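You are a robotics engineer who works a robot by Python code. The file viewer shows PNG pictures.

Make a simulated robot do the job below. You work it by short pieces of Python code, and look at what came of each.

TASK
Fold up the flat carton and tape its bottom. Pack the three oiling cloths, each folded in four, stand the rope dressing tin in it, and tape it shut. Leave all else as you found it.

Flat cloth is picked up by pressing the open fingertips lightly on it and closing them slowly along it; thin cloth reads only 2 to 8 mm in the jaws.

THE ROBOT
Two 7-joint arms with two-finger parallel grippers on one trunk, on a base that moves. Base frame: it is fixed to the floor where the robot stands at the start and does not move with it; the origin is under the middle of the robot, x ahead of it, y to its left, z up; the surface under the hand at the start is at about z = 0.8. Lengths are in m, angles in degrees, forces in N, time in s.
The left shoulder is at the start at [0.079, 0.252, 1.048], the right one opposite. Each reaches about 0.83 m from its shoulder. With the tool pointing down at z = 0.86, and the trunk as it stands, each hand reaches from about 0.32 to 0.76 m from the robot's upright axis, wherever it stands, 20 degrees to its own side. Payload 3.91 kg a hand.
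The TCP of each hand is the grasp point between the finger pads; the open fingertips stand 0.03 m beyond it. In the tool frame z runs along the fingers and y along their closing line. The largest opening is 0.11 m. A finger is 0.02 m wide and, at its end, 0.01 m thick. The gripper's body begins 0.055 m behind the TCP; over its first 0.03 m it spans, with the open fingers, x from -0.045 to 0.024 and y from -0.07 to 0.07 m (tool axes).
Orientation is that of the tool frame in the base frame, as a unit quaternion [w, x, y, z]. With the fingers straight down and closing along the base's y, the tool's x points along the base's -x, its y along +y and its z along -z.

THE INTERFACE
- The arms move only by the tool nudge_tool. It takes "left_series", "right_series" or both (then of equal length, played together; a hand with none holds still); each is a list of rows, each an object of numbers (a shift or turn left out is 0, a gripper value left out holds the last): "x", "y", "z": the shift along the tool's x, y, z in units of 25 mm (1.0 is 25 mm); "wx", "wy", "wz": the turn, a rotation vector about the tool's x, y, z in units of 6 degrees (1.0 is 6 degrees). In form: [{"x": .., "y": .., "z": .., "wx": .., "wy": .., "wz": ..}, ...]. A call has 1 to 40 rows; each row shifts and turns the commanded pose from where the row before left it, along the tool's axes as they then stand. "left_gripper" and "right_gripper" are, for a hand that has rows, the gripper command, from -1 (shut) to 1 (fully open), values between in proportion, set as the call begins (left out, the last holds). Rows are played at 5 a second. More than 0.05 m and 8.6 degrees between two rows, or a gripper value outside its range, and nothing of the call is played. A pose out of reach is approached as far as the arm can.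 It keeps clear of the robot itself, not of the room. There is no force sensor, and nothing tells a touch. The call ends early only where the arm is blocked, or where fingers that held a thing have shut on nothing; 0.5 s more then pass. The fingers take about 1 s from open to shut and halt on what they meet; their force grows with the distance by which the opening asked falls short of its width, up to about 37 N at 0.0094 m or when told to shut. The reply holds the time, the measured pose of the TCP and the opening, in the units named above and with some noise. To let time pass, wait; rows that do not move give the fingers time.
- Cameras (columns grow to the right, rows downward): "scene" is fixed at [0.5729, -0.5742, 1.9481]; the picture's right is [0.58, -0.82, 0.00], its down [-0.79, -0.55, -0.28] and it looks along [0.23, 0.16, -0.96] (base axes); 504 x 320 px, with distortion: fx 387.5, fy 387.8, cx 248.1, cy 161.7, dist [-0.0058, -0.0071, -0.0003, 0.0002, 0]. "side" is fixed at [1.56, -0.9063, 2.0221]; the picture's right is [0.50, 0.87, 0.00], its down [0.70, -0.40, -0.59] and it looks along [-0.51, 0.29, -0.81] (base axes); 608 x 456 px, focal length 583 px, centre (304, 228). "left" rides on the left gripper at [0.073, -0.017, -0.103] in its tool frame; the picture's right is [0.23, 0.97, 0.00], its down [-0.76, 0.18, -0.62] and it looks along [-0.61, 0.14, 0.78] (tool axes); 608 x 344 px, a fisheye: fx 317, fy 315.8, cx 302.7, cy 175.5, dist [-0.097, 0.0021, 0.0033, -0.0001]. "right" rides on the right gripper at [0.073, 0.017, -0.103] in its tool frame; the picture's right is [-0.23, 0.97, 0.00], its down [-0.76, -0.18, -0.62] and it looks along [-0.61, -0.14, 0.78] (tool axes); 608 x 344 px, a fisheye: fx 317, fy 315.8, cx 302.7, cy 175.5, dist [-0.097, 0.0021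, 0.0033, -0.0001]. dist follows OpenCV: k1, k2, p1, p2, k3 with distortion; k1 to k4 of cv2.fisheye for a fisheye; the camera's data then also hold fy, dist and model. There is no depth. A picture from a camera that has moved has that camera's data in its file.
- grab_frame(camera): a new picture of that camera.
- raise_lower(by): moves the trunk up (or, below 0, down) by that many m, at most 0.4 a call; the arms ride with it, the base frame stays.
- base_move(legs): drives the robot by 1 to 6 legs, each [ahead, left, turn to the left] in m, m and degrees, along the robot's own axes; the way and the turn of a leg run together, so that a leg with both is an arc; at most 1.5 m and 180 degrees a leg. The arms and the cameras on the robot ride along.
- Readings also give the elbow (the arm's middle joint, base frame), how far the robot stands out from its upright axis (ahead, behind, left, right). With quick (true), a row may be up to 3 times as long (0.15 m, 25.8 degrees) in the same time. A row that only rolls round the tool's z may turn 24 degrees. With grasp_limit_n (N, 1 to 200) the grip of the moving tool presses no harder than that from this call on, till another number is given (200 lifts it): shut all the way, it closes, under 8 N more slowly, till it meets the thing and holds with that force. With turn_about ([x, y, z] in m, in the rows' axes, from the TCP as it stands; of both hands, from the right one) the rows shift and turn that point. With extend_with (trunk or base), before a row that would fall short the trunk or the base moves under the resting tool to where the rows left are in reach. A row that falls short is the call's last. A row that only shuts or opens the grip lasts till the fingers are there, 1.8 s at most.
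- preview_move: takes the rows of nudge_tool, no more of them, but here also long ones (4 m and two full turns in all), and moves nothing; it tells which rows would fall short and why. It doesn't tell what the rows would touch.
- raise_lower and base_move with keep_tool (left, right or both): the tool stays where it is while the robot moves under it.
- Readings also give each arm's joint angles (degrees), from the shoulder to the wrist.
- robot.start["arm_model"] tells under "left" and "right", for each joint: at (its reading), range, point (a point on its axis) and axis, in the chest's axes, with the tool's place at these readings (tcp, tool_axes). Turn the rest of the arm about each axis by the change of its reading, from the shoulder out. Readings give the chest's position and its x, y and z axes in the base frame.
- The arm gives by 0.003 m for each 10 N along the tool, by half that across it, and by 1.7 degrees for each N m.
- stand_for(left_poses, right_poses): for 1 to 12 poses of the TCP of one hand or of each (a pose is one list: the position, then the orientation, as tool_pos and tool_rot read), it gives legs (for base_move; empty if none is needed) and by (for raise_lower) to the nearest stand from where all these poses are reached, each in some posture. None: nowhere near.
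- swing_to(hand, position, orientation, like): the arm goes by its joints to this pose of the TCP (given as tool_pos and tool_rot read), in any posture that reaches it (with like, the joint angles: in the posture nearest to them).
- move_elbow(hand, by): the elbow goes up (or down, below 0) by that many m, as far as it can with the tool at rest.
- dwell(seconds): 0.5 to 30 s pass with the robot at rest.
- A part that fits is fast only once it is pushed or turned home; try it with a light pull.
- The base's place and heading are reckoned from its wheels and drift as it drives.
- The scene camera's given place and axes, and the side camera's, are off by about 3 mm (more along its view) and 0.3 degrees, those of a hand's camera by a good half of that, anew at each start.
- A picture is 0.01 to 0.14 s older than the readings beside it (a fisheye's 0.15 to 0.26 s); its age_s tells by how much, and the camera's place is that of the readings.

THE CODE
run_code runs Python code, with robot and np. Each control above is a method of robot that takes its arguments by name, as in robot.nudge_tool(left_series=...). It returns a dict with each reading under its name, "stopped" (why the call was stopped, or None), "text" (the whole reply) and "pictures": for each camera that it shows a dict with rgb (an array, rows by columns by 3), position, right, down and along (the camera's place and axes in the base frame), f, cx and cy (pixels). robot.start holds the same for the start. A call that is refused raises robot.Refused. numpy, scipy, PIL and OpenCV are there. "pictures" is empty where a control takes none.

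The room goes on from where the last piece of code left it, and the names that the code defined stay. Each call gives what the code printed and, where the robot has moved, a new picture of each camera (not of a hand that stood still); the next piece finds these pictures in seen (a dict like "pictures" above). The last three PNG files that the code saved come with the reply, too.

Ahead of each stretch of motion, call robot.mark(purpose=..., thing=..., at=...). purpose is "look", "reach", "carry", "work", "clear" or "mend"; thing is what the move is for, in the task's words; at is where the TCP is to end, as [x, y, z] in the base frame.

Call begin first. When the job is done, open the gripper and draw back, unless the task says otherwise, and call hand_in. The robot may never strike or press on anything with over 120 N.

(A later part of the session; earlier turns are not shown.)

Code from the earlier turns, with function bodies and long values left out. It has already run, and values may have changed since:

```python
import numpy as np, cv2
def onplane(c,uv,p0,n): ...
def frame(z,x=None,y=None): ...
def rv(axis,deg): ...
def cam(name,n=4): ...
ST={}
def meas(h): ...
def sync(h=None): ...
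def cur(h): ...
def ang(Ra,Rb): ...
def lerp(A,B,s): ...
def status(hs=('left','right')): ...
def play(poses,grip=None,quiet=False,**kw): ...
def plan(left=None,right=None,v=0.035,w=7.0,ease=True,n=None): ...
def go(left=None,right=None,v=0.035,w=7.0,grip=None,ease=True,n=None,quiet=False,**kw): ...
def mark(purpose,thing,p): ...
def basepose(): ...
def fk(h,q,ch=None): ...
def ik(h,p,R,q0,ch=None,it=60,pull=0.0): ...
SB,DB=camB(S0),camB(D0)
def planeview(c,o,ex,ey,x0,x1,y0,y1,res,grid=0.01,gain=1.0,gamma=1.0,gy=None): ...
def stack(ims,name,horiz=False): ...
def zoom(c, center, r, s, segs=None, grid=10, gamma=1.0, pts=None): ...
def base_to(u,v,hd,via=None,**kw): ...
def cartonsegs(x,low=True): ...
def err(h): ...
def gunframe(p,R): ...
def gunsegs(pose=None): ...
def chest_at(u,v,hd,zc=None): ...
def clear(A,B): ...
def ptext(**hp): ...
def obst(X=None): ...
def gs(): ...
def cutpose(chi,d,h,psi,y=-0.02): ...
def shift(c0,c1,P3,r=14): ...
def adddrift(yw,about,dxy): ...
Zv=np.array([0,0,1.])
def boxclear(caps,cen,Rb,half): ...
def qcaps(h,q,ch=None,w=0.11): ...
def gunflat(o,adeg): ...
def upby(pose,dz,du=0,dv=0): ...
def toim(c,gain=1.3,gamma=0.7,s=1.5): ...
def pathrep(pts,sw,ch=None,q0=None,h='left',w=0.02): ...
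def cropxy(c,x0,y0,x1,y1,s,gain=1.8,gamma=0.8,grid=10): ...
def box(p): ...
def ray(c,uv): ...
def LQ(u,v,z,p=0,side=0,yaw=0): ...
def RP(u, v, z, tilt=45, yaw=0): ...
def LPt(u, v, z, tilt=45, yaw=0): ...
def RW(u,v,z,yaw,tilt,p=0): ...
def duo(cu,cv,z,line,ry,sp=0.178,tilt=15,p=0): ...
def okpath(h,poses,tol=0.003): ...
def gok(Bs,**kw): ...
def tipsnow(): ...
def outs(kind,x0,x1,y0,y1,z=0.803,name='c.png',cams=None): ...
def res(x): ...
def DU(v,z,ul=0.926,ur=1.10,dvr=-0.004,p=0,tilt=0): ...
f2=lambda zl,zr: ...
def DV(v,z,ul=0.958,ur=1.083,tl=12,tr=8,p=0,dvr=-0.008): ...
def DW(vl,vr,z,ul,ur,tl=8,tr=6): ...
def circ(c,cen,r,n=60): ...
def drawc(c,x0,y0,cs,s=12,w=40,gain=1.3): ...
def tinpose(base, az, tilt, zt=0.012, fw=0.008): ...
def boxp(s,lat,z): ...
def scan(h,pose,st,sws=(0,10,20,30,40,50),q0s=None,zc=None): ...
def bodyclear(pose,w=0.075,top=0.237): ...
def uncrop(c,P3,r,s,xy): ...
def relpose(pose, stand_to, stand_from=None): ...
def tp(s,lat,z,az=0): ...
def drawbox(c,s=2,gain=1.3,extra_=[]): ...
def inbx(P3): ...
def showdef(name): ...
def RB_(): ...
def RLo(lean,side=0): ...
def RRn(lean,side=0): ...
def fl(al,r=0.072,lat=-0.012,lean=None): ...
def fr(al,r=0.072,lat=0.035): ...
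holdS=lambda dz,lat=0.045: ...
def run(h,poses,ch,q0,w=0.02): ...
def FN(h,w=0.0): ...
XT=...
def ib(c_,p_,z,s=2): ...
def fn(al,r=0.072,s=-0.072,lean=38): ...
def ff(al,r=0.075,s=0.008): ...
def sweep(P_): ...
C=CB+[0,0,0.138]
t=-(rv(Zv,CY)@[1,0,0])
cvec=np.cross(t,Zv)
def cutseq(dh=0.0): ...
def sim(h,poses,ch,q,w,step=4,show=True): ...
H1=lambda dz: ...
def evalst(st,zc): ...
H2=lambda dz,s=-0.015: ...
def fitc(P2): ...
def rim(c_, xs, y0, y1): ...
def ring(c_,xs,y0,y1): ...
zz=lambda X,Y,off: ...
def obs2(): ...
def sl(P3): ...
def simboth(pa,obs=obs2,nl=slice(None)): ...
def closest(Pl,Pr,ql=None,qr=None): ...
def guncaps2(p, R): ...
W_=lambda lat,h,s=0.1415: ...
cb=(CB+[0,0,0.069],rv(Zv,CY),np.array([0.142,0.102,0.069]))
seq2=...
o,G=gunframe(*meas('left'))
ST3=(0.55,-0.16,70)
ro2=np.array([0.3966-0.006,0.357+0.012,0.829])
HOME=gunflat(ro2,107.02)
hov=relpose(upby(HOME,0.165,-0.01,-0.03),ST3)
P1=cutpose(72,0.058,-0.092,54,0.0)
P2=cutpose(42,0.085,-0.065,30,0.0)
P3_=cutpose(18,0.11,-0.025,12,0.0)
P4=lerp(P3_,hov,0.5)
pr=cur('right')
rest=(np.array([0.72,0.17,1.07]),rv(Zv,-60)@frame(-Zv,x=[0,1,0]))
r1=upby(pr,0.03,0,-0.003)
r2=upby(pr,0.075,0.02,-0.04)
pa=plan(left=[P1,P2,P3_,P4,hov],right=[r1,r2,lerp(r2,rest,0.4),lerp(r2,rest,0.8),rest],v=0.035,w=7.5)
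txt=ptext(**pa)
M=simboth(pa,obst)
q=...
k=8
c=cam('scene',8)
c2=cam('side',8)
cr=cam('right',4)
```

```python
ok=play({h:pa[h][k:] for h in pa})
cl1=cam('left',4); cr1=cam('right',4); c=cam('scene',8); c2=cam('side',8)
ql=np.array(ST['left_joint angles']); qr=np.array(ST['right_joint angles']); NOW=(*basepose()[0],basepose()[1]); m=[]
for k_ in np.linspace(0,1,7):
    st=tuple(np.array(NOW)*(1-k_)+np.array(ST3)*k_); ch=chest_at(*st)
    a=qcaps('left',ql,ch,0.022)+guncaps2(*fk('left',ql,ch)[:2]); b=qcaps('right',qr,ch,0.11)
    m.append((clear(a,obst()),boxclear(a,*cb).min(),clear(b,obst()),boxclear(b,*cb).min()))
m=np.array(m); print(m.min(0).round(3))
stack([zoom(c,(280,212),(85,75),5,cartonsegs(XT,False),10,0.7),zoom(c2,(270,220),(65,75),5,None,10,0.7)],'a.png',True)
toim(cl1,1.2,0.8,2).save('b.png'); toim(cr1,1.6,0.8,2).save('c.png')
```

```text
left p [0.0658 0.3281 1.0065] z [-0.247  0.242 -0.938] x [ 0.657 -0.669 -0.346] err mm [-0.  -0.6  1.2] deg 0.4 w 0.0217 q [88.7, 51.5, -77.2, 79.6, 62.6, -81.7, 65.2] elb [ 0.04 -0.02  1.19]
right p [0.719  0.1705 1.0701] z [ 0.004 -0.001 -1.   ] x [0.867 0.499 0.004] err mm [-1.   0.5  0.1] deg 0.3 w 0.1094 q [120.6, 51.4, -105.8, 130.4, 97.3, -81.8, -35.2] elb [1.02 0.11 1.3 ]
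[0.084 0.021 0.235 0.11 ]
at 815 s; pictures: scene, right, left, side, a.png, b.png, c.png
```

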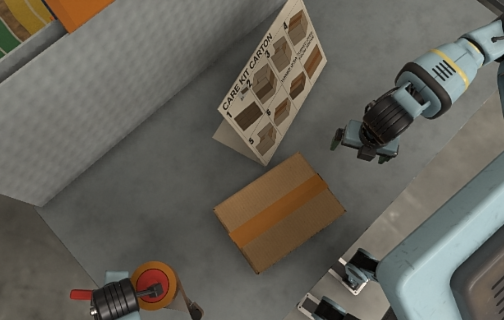

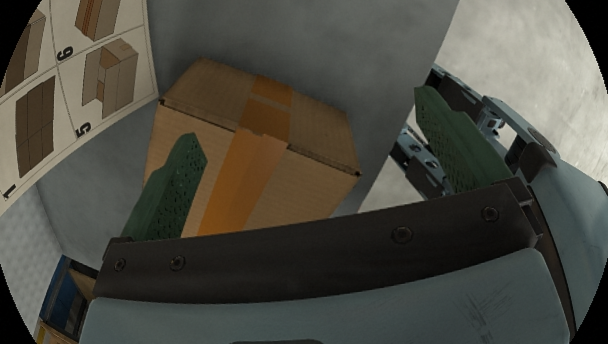

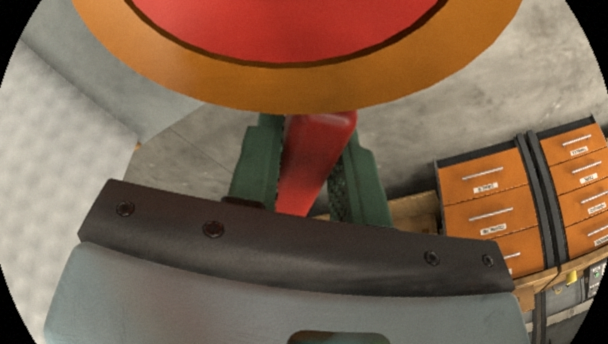

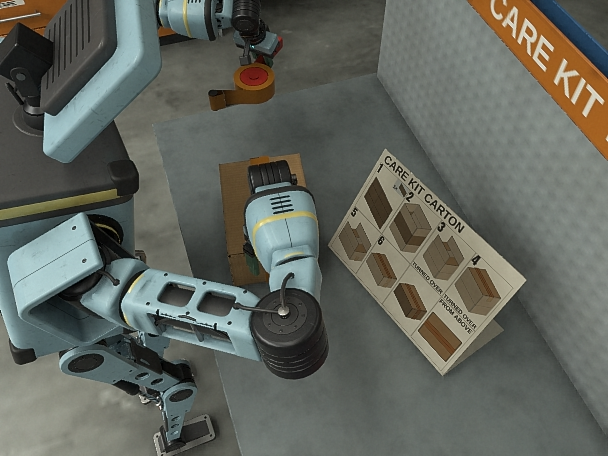

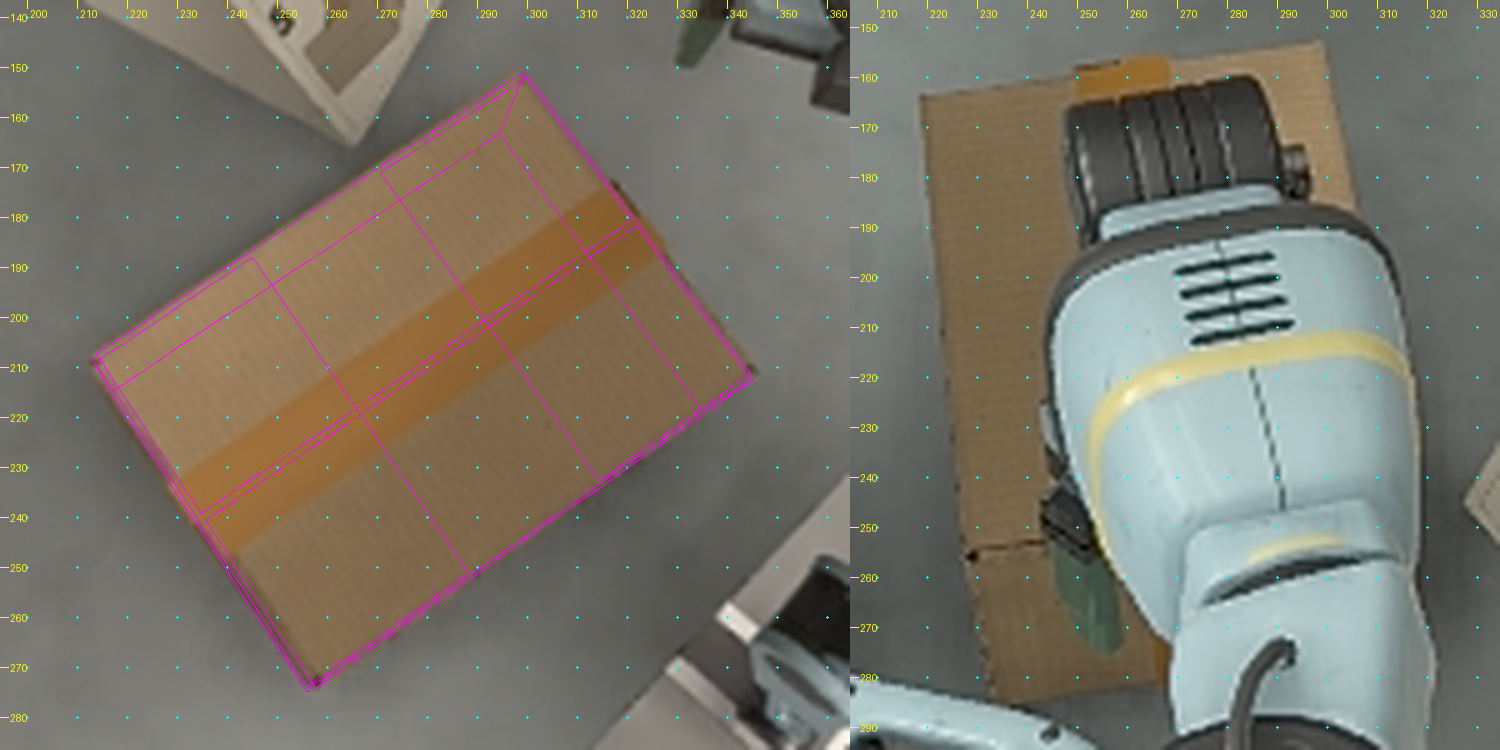

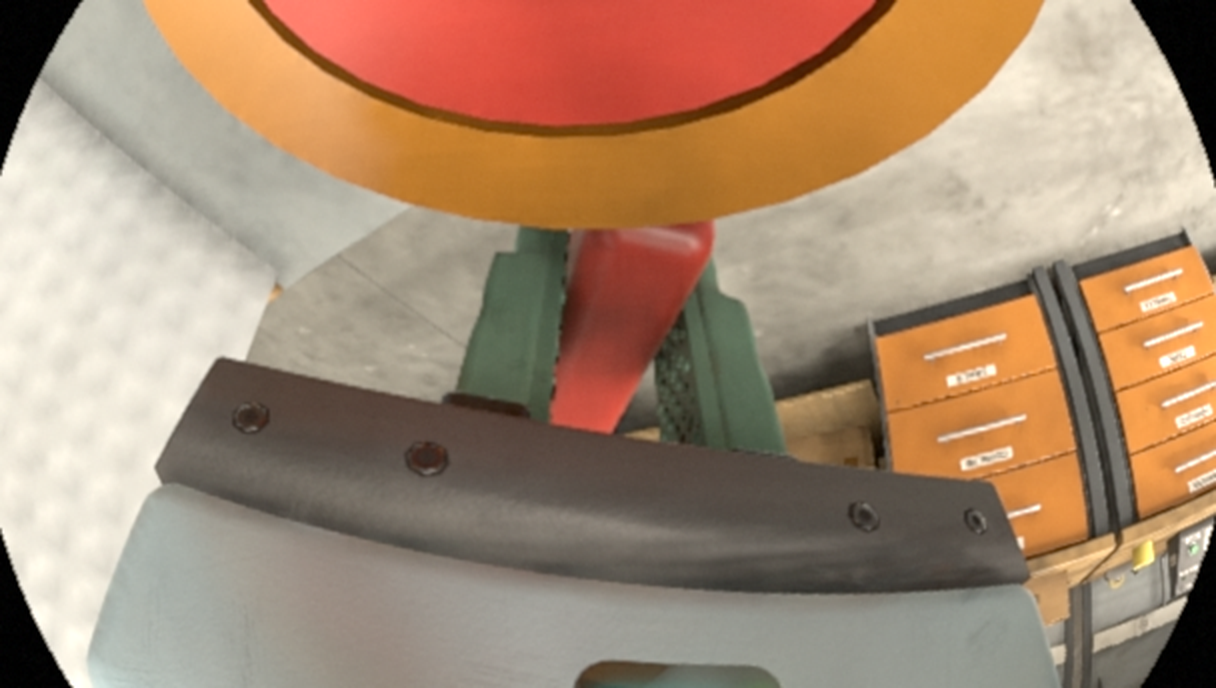

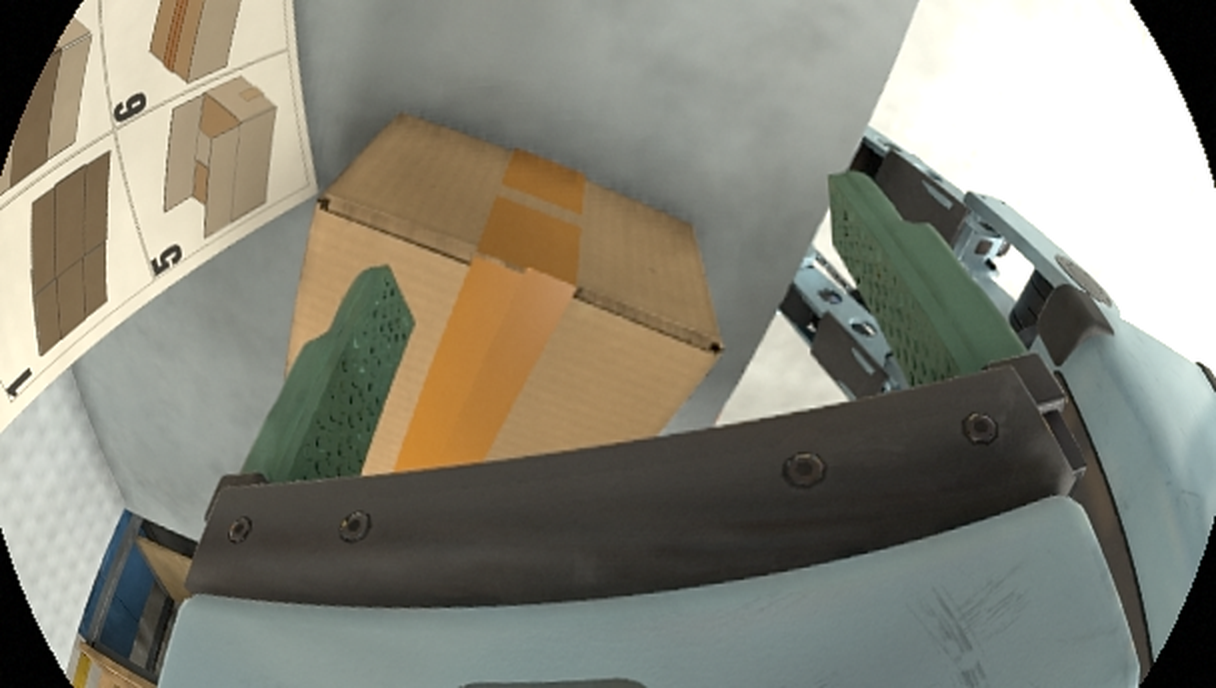

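```python
mark('carry','tape gun',HOME[0])
base_to(*ST3)
c=cam('scene',8); c2=cam('side',8); cr=cam('right',4); cl=cam('left',4)
o,G=gunframe(*meas('left')); print(o,np.degrees(np.arctan2(G[1,0],G[0,0])))
stack([zoom(c,(195,170),(100,80),4.6,gunsegs(),10,0.7),zoom(c2,(320,130),(90,80),4.6,gunsegs(),10,0.7)],'a.png',True)
zoom(SB,(195,170),(100,80),4.6,gunsegs(gunflat([0.3966,0.357,0.829],107.02)),10,0.7).save('b.png')
```

```text
base (array([ 0.5533, -0.1565]), np.float64(70.22487374005374)) [0.62, 0.28, 0.57, 0.56]
left p [0.352  0.5358 1.0065] z [-0.099  0.326 -0.94 ] x [ 0.276 -0.899 -0.341] err mm [0. 0. 0.] deg 0.0 w 0.0217 q [88.5, 51.6, -76.9, 79.5, 63.0, -81.5, 65.1] elb [0.17 0.24 1.19]
right p [0.8579 0.0938 1.0698] z [ 0.002 -0.002 -1.   ] x [0.999 0.039 0.002] err mm [0. 0. 0.] deg 0.0 w 0.1094 q [120.5, 51.4, -105.8, 130.4, 97.3, -81.7, -35.2] elb [ 1.1 -0.1  1.3]
[0.3811 0.3386 0.9955] 107.03090166538136
at 817 s; pictures: scene, right, left, side, a.png, b.png
```

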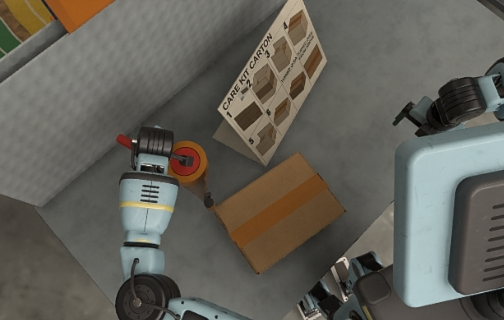

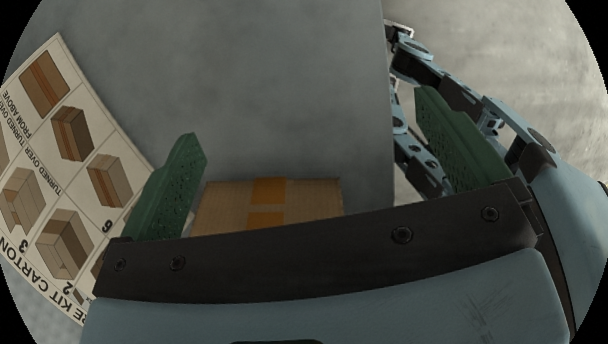

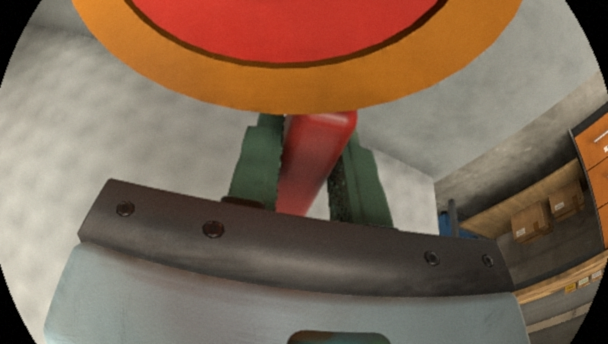

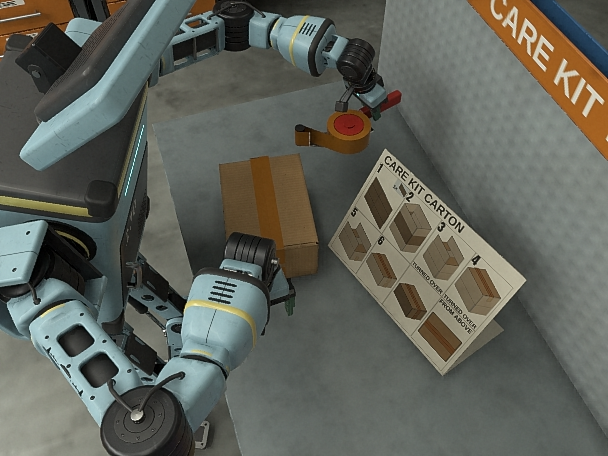

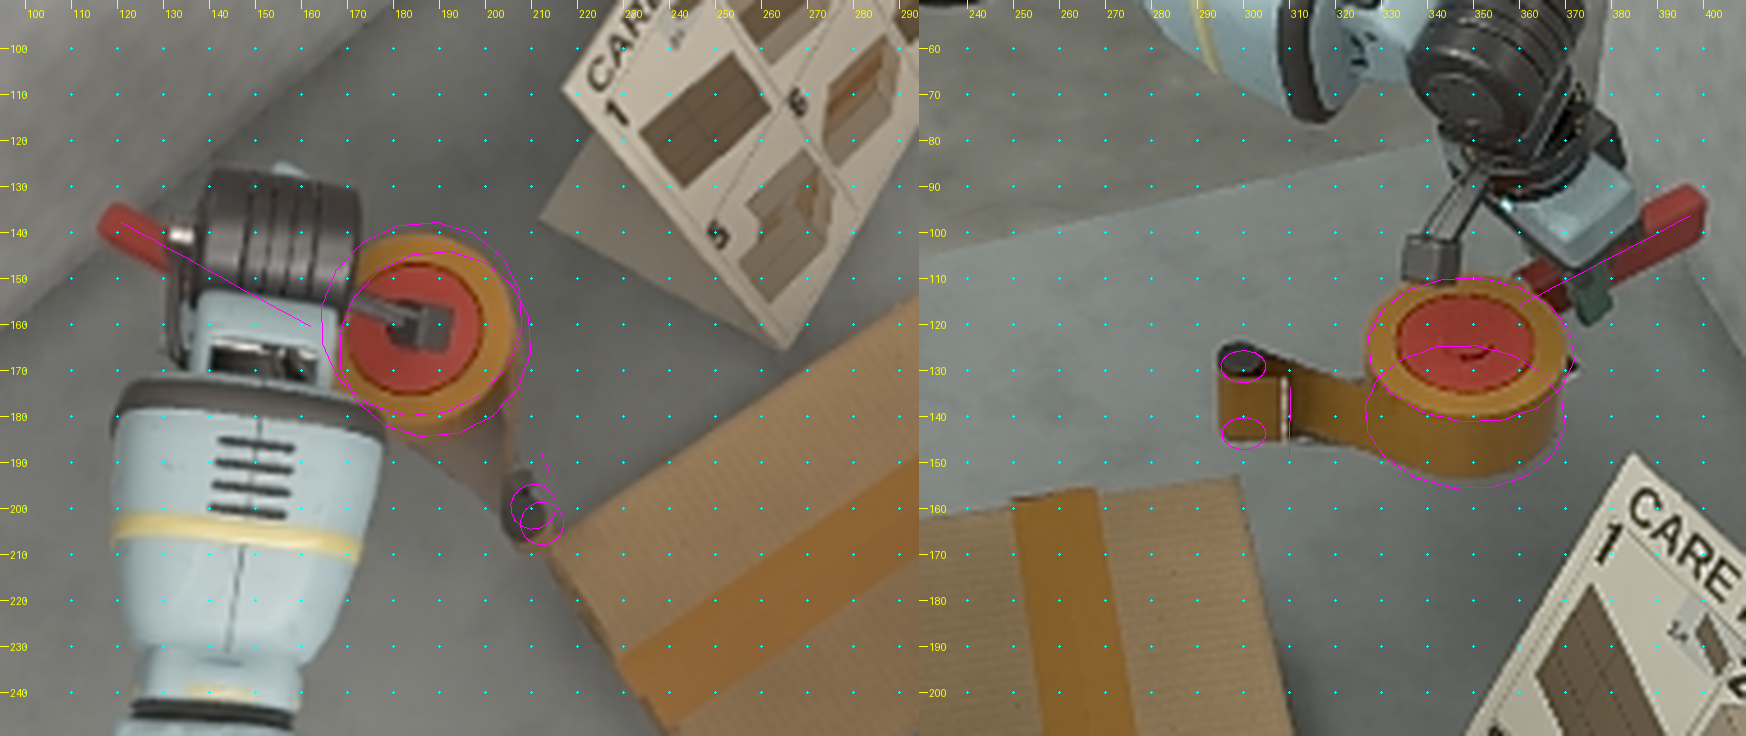

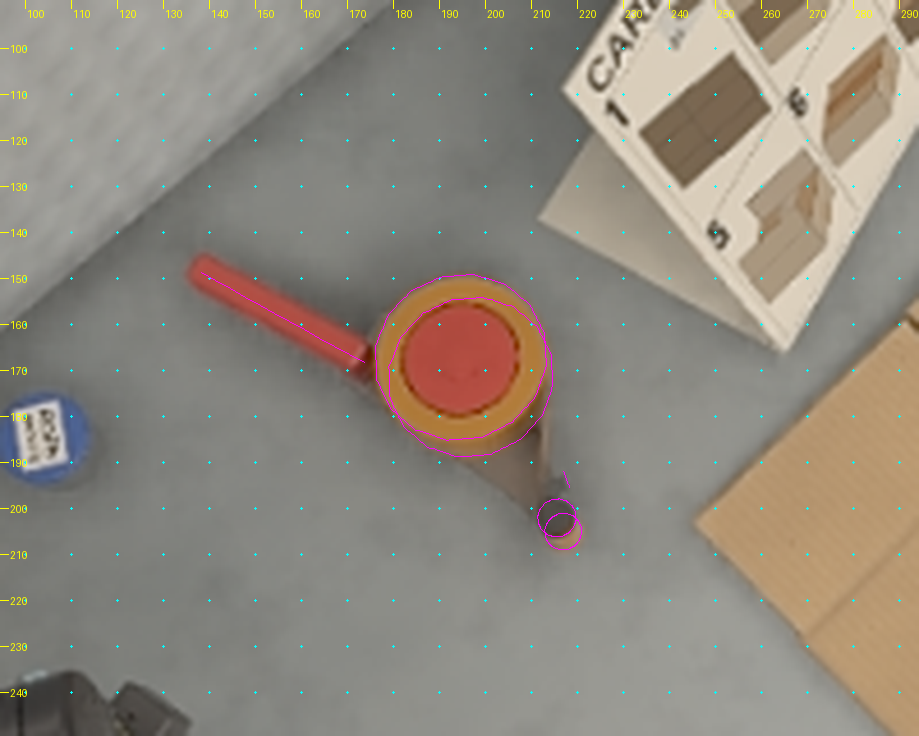

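```python
adddrift(0,(0.4,0.45),(-0.0055,-0.001)); sync()
pa=plan(left=[upby(HOME,0.135,-0.002,0.0),upby(HOME,0.06),upby(HOME,0.008)],v=0.025)
print([round(float(boxclear(guncaps2(*P_),*cb).min()),3) for P_ in pa['left']]); txt=ptext(**pa); print(txt)
if 'every row' in txt:
    play(pa)
    go(left=[upby(HOME,0.001)],v=0.006)
    for k in range(3):
        e=err('left')
        if e[2]>1.8: break
        p,R=cur('left'); go(left=[(p-[0,0,0.0025],R)],quiet=True); print(err('left'),ang(meas('left')[1],cur('left')[1]))
    status(['left'])
```

```text
[0.018, 0.019, 0.02, 0.021, 0.021, 0.021, 0.021, 0.021]
every row is in reach
left p [0.3608 0.566  0.8476] z [-0.101  0.327 -0.94 ] x [ 0.277 -0.898 -0.342] err mm [-0.8 -0.2 -0.7] deg 0.1 w 0.0217 q [77.1, 37.5, -79.8, 53.2, 59.0, -62.2, 59.8] elb [0.23 0.25 1.12]
left p [0.361 0.567 0.841] z [-0.099  0.326 -0.94 ] x [ 0.277 -0.899 -0.34 ] err mm [-0.6  0.8 -0.3] deg 0.2 w 0.0217 q [76.6, 36.7, -79.6, 51.6, 59.0, -61.4, 59.1] elb [0.24 0.25 1.12]
[-0.4718  0.618   1.7   ] 0.29659042476179714
[-0.2046  0.2594  4.1   ] 0.3558135570980595
left p [0.3614 0.5664 0.8404] z [-0.099  0.321 -0.942] x [ 0.277 -0.9   -0.336] err mm [-0.2  0.3  4.1] deg 0.4 w 0.0217 q [76.5, 36.3, -79.4, 50.9, 59.3, -61.4, 58.5] elb [0.24 0.25 1.12]
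at 822 s; pictures: scene, left, side
```

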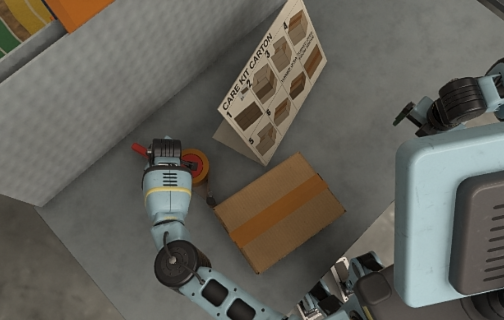

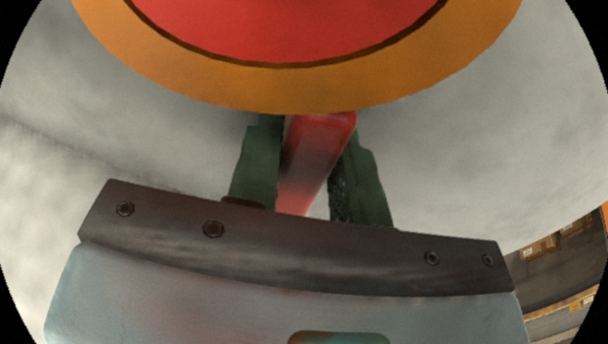

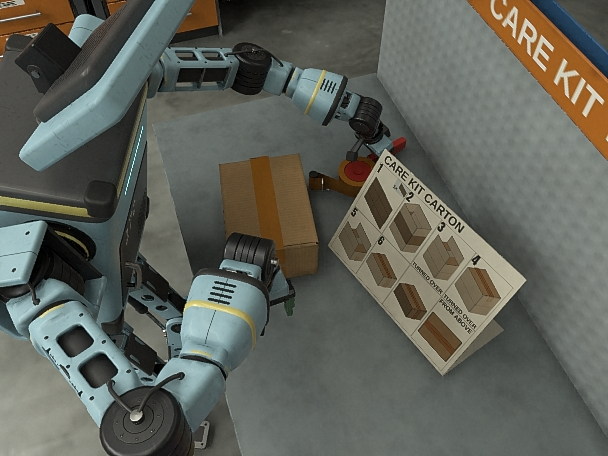

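```python
p,R=cur('left')
restL=(np.array([0.19,0.27,1.04]),RLo(0))
mark('clear','tape gun',restL[0])
play({'left':[(p+[0,0,0.003],R)]*4},grip={'left':0.08},quiet=True)
p,R=cur('left')
w1=(p-0.05*R[:,2],R); w2=(p-0.12*R[:,2]+[-0.01,0,0],R); w3=(np.array([0.27,0.42,1.03]),lerp(w2,restL,0.5)[1])
pa=plan(left=[w1,w2,w3,restL],v=0.035,w=8); txt=ptext(**pa); print(txt)
M=simboth(pa,obst)
if 'every row' in txt and ST['left_width']>0.06:
    play(pa)
cl=cam('left',8); c=cam('scene',10); c2=cam('side',10)
toim(cl,1.3,0.8,2).save('a.png')
planeview(cl,C+0.1415*t,cvec*-1,Zv,-0.12,0.12,-0.16,0.03,0.0003,0.01,gamma=0.7).save('b.png')
stack([toim(SB,1.1,0.9,1.8),toim(c,1.3,0.9,1.8)],'c.png',True)
```

```text
every row is in reach
mutual, L-obs, R-card, bench, -e [ 0.384  0.064  0.332 -0.016 -0.   ] [ 83. 100. -74. 126.  91. -85. -54.] [ 116.   52. -100.  130.   96.  -85.  -35.]
left p [0.1905 0.2698 1.0398] z [-0.004  0.002 -1.   ] x [-0.985  0.172  0.004] err mm [ 0.5 -0.2 -0.2] deg 0.3 w 0.0798 q [87.2, 100.0, -78.3, 125.8, 89.9, -85.8, -53.9] elb [-0.01  0.03  1.25]
at 827 s; pictures: scene, left, side, a.png, b.png, c.png
```

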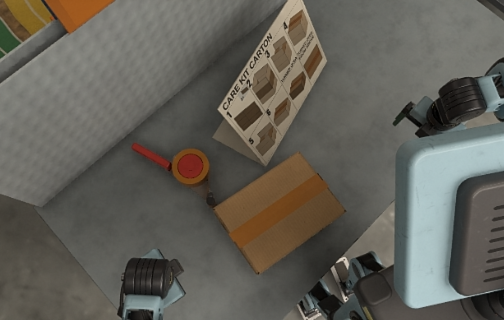

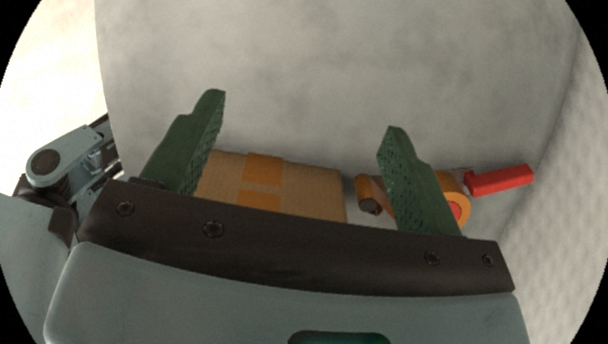

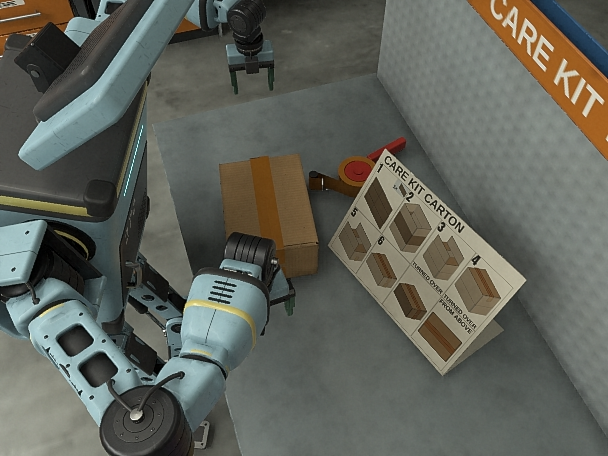

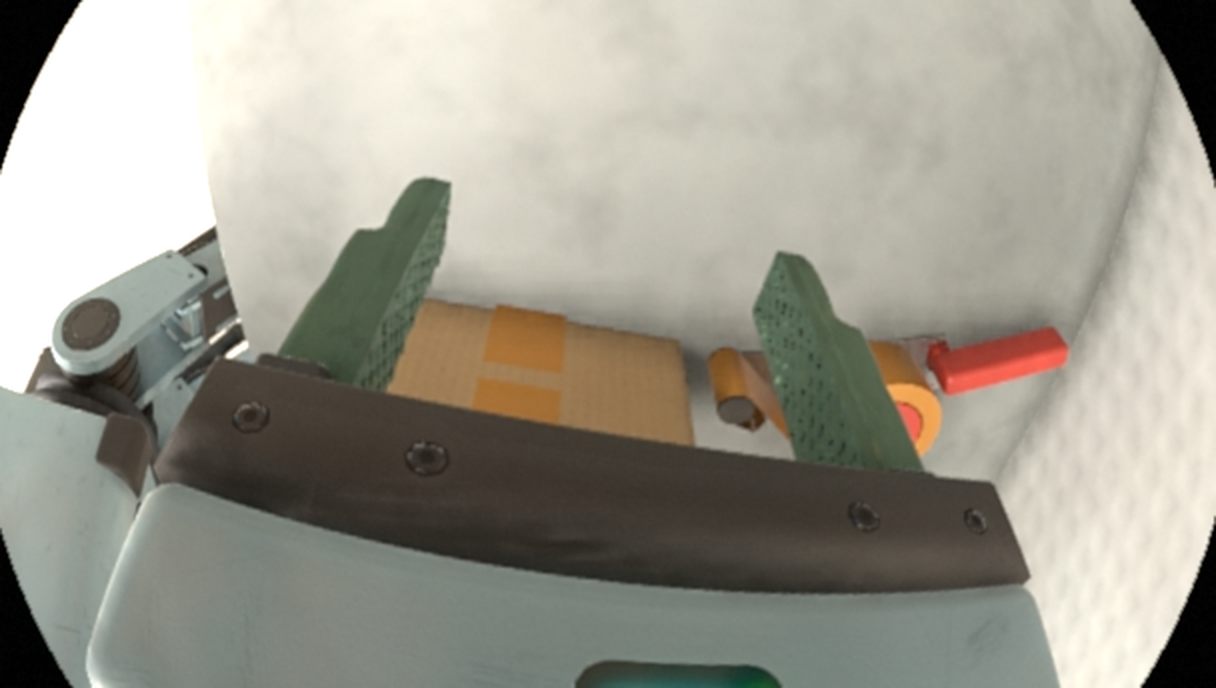

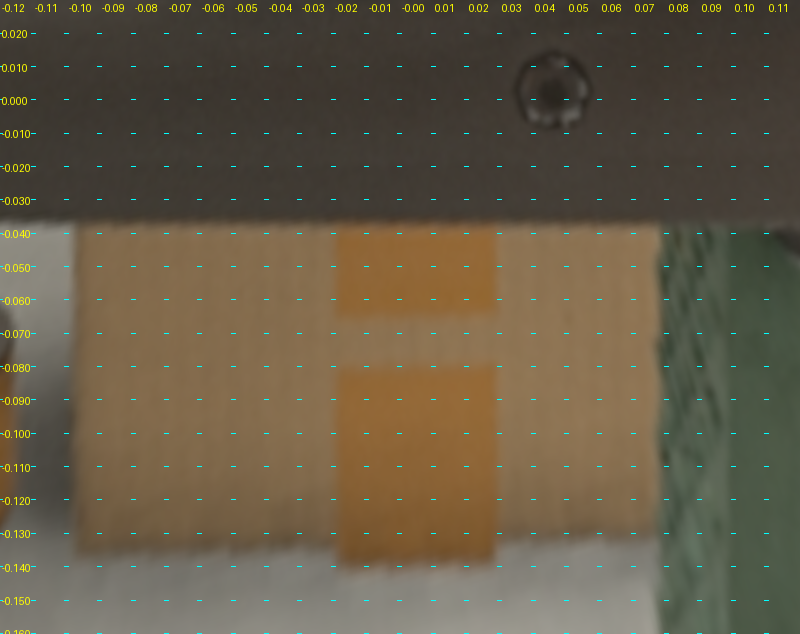

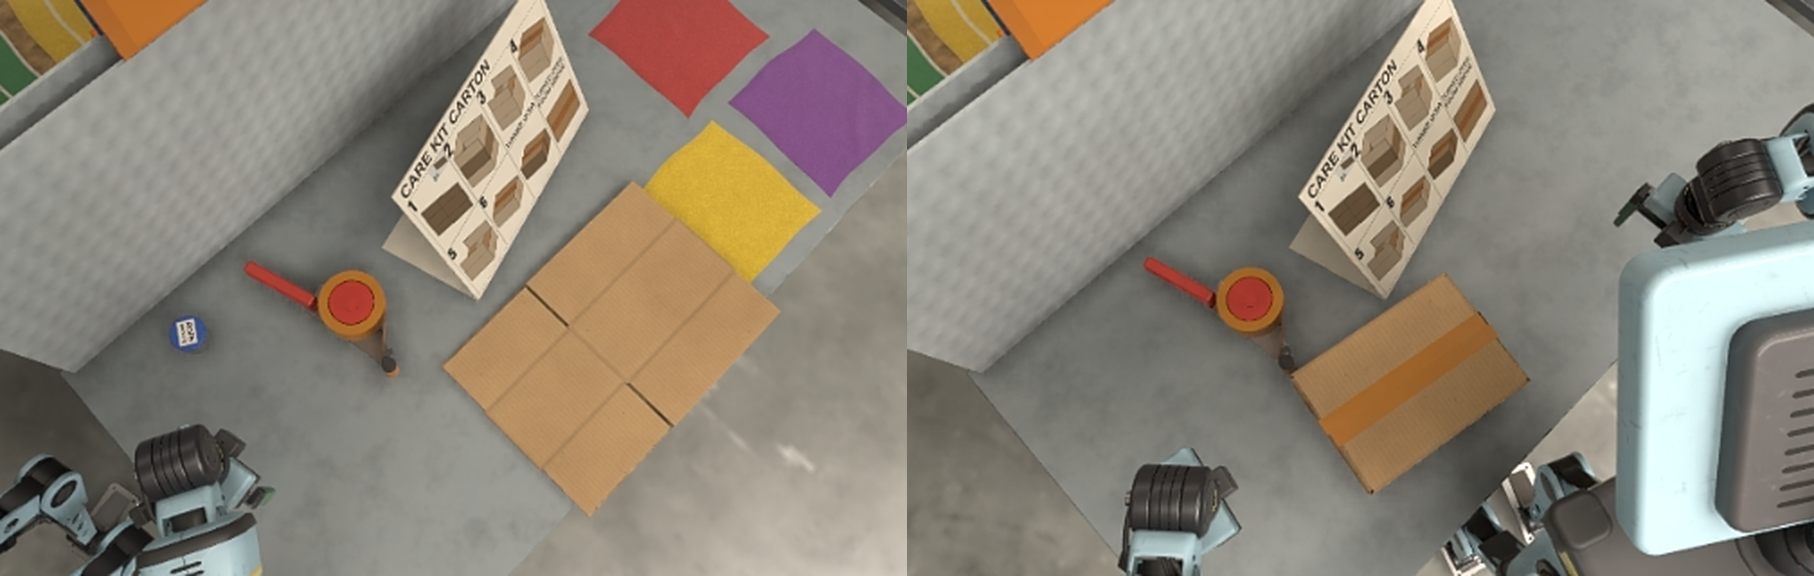

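```python
print('card shift px',shift(SB,c,np.array([0.60,0.38,0.86]),14)[0],shift(SB,c,np.array([0.85,0.53,0.98]),14)[0])
print('gun roll shift',shift(SB,c,np.array([0.423,0.476,0.855]),22)[1].round(4))
zoom(cr1,(262,125),(125,75),6,None,10,0.6).save('a.png')
for nm,uv in (('far corner',(162,103)),('seam',(263,135.5)),('near corner',(358,174))):
    print(nm,sl(onplane(cr1,uv,C-0.139*t,t)))
stack([zoom(c,(280,212),(80,70),5.4,None,10,0.7),zoom(c2,(270,215),(62,70),5.4,None,10,0.7)],'b.png',True)
status()
```

```text
card shift px [ 0.   -0.25] [0. 0.]
gun roll shift [-0.0066  0.0148  0.    ]
far corner [-0.139  0.098 -0.006]
seam [-0.139  -0.0032 -0.0176]
near corner [-0.139  -0.1089 -0.0194]
left p [0.1905 0.2698 1.0398] z [-0.004  0.002 -1.   ] x [-0.985  0.172  0.004] err mm [ 0.5 -0.2 -0.2] deg 0.3 w 0.0798 q [87.2, 100.0, -78.3, 125.8, 89.9, -85.8, -53.9] elb [-0.01  0.03  1.25]
right p [0.8523 0.0926 1.0696] z [ 0.002 -0.004 -1.   ] x [0.999 0.039 0.002] err mm [-0.2 -0.1 -0.2] deg 0.1 w 0.1094 q [120.3, 51.3, -106.0, 130.2, 97.2, -81.6, -35.3] elb [ 1.09 -0.1   1.3 ]
at 827 s; pictures: a.png, b.png
```

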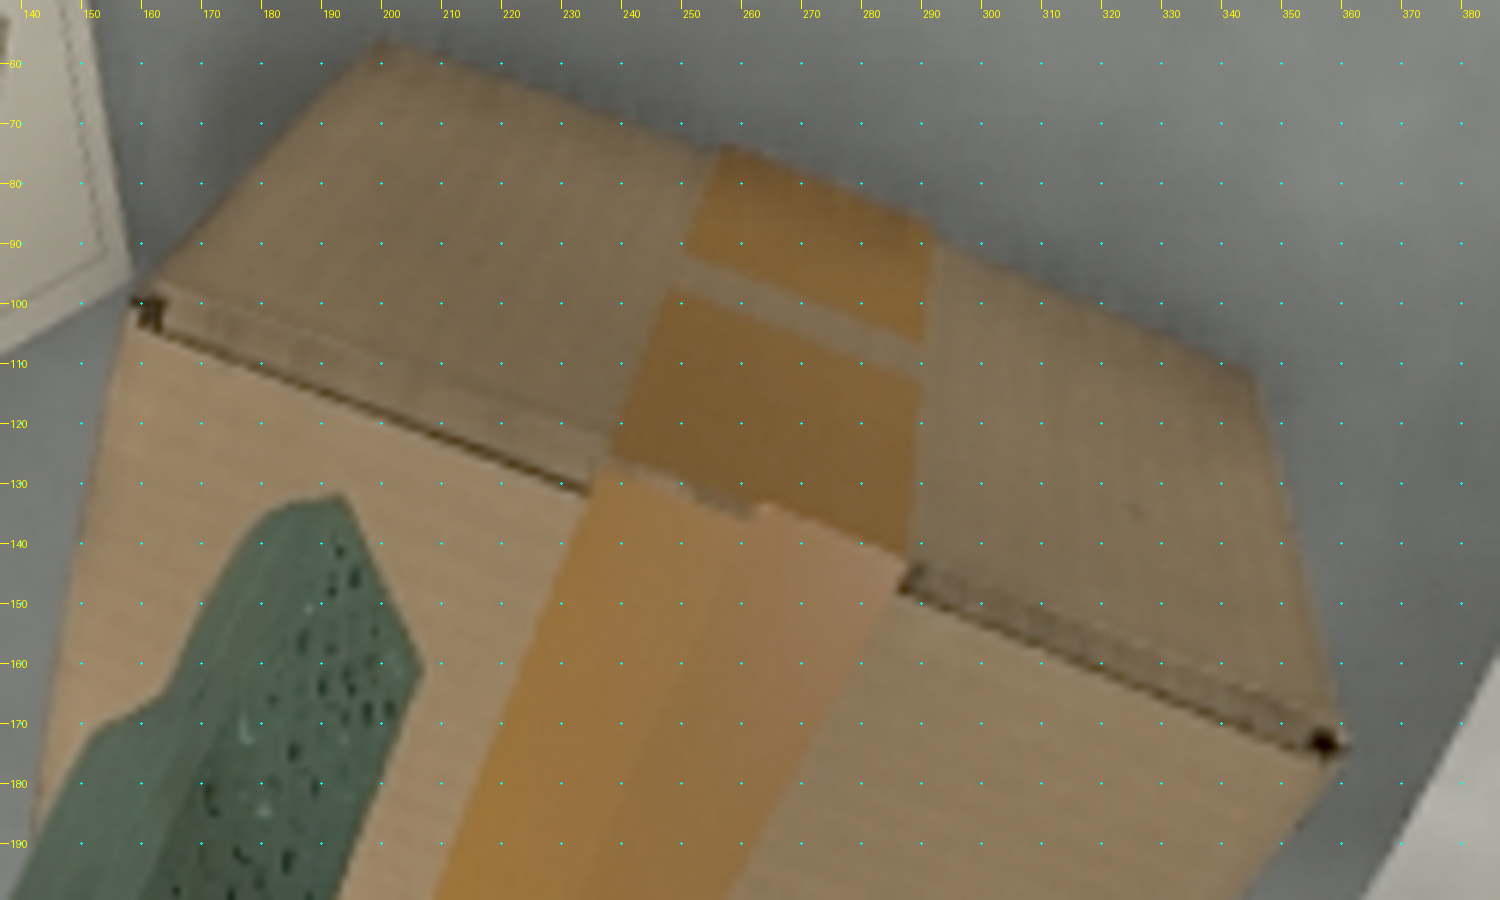

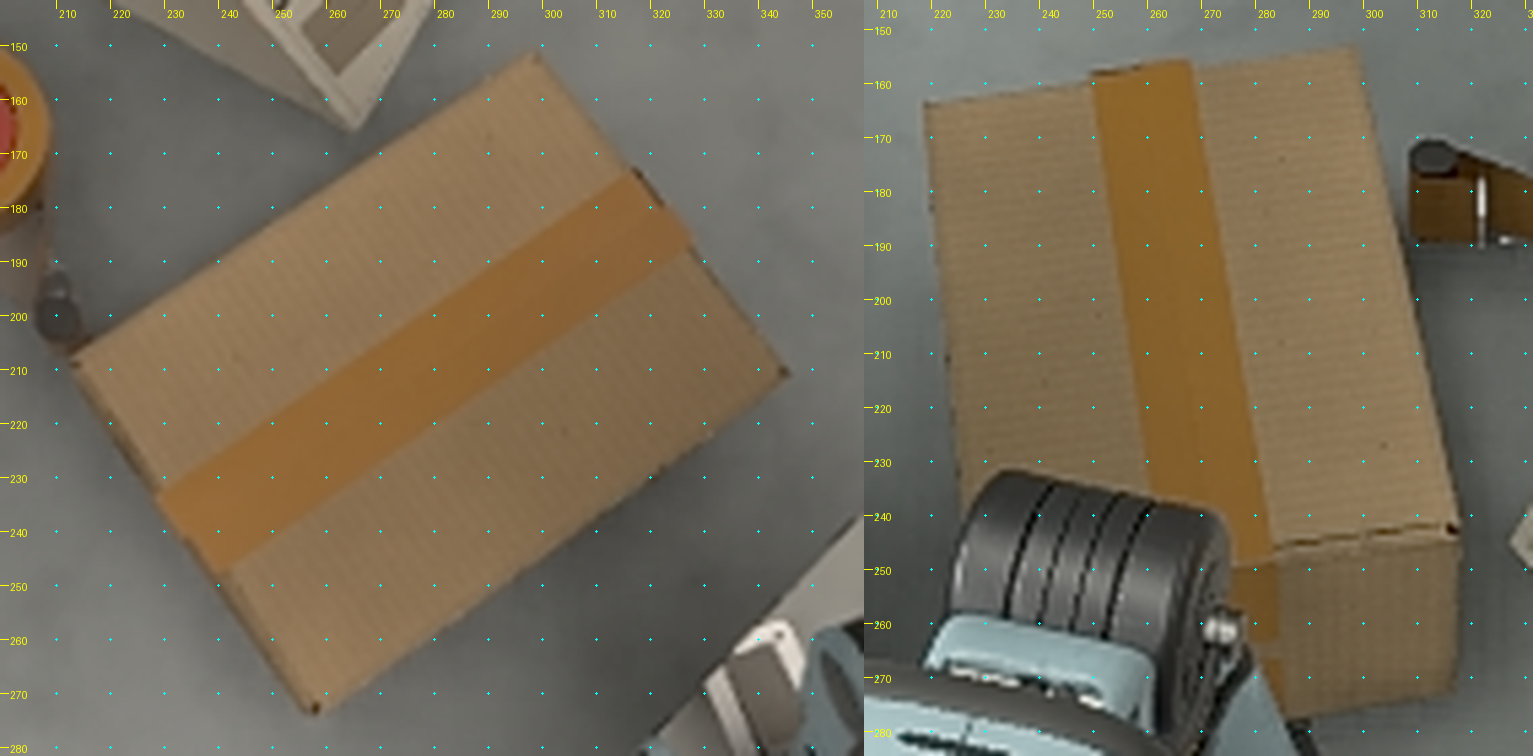

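Request:
hand_in()

```text
Handed in.
```

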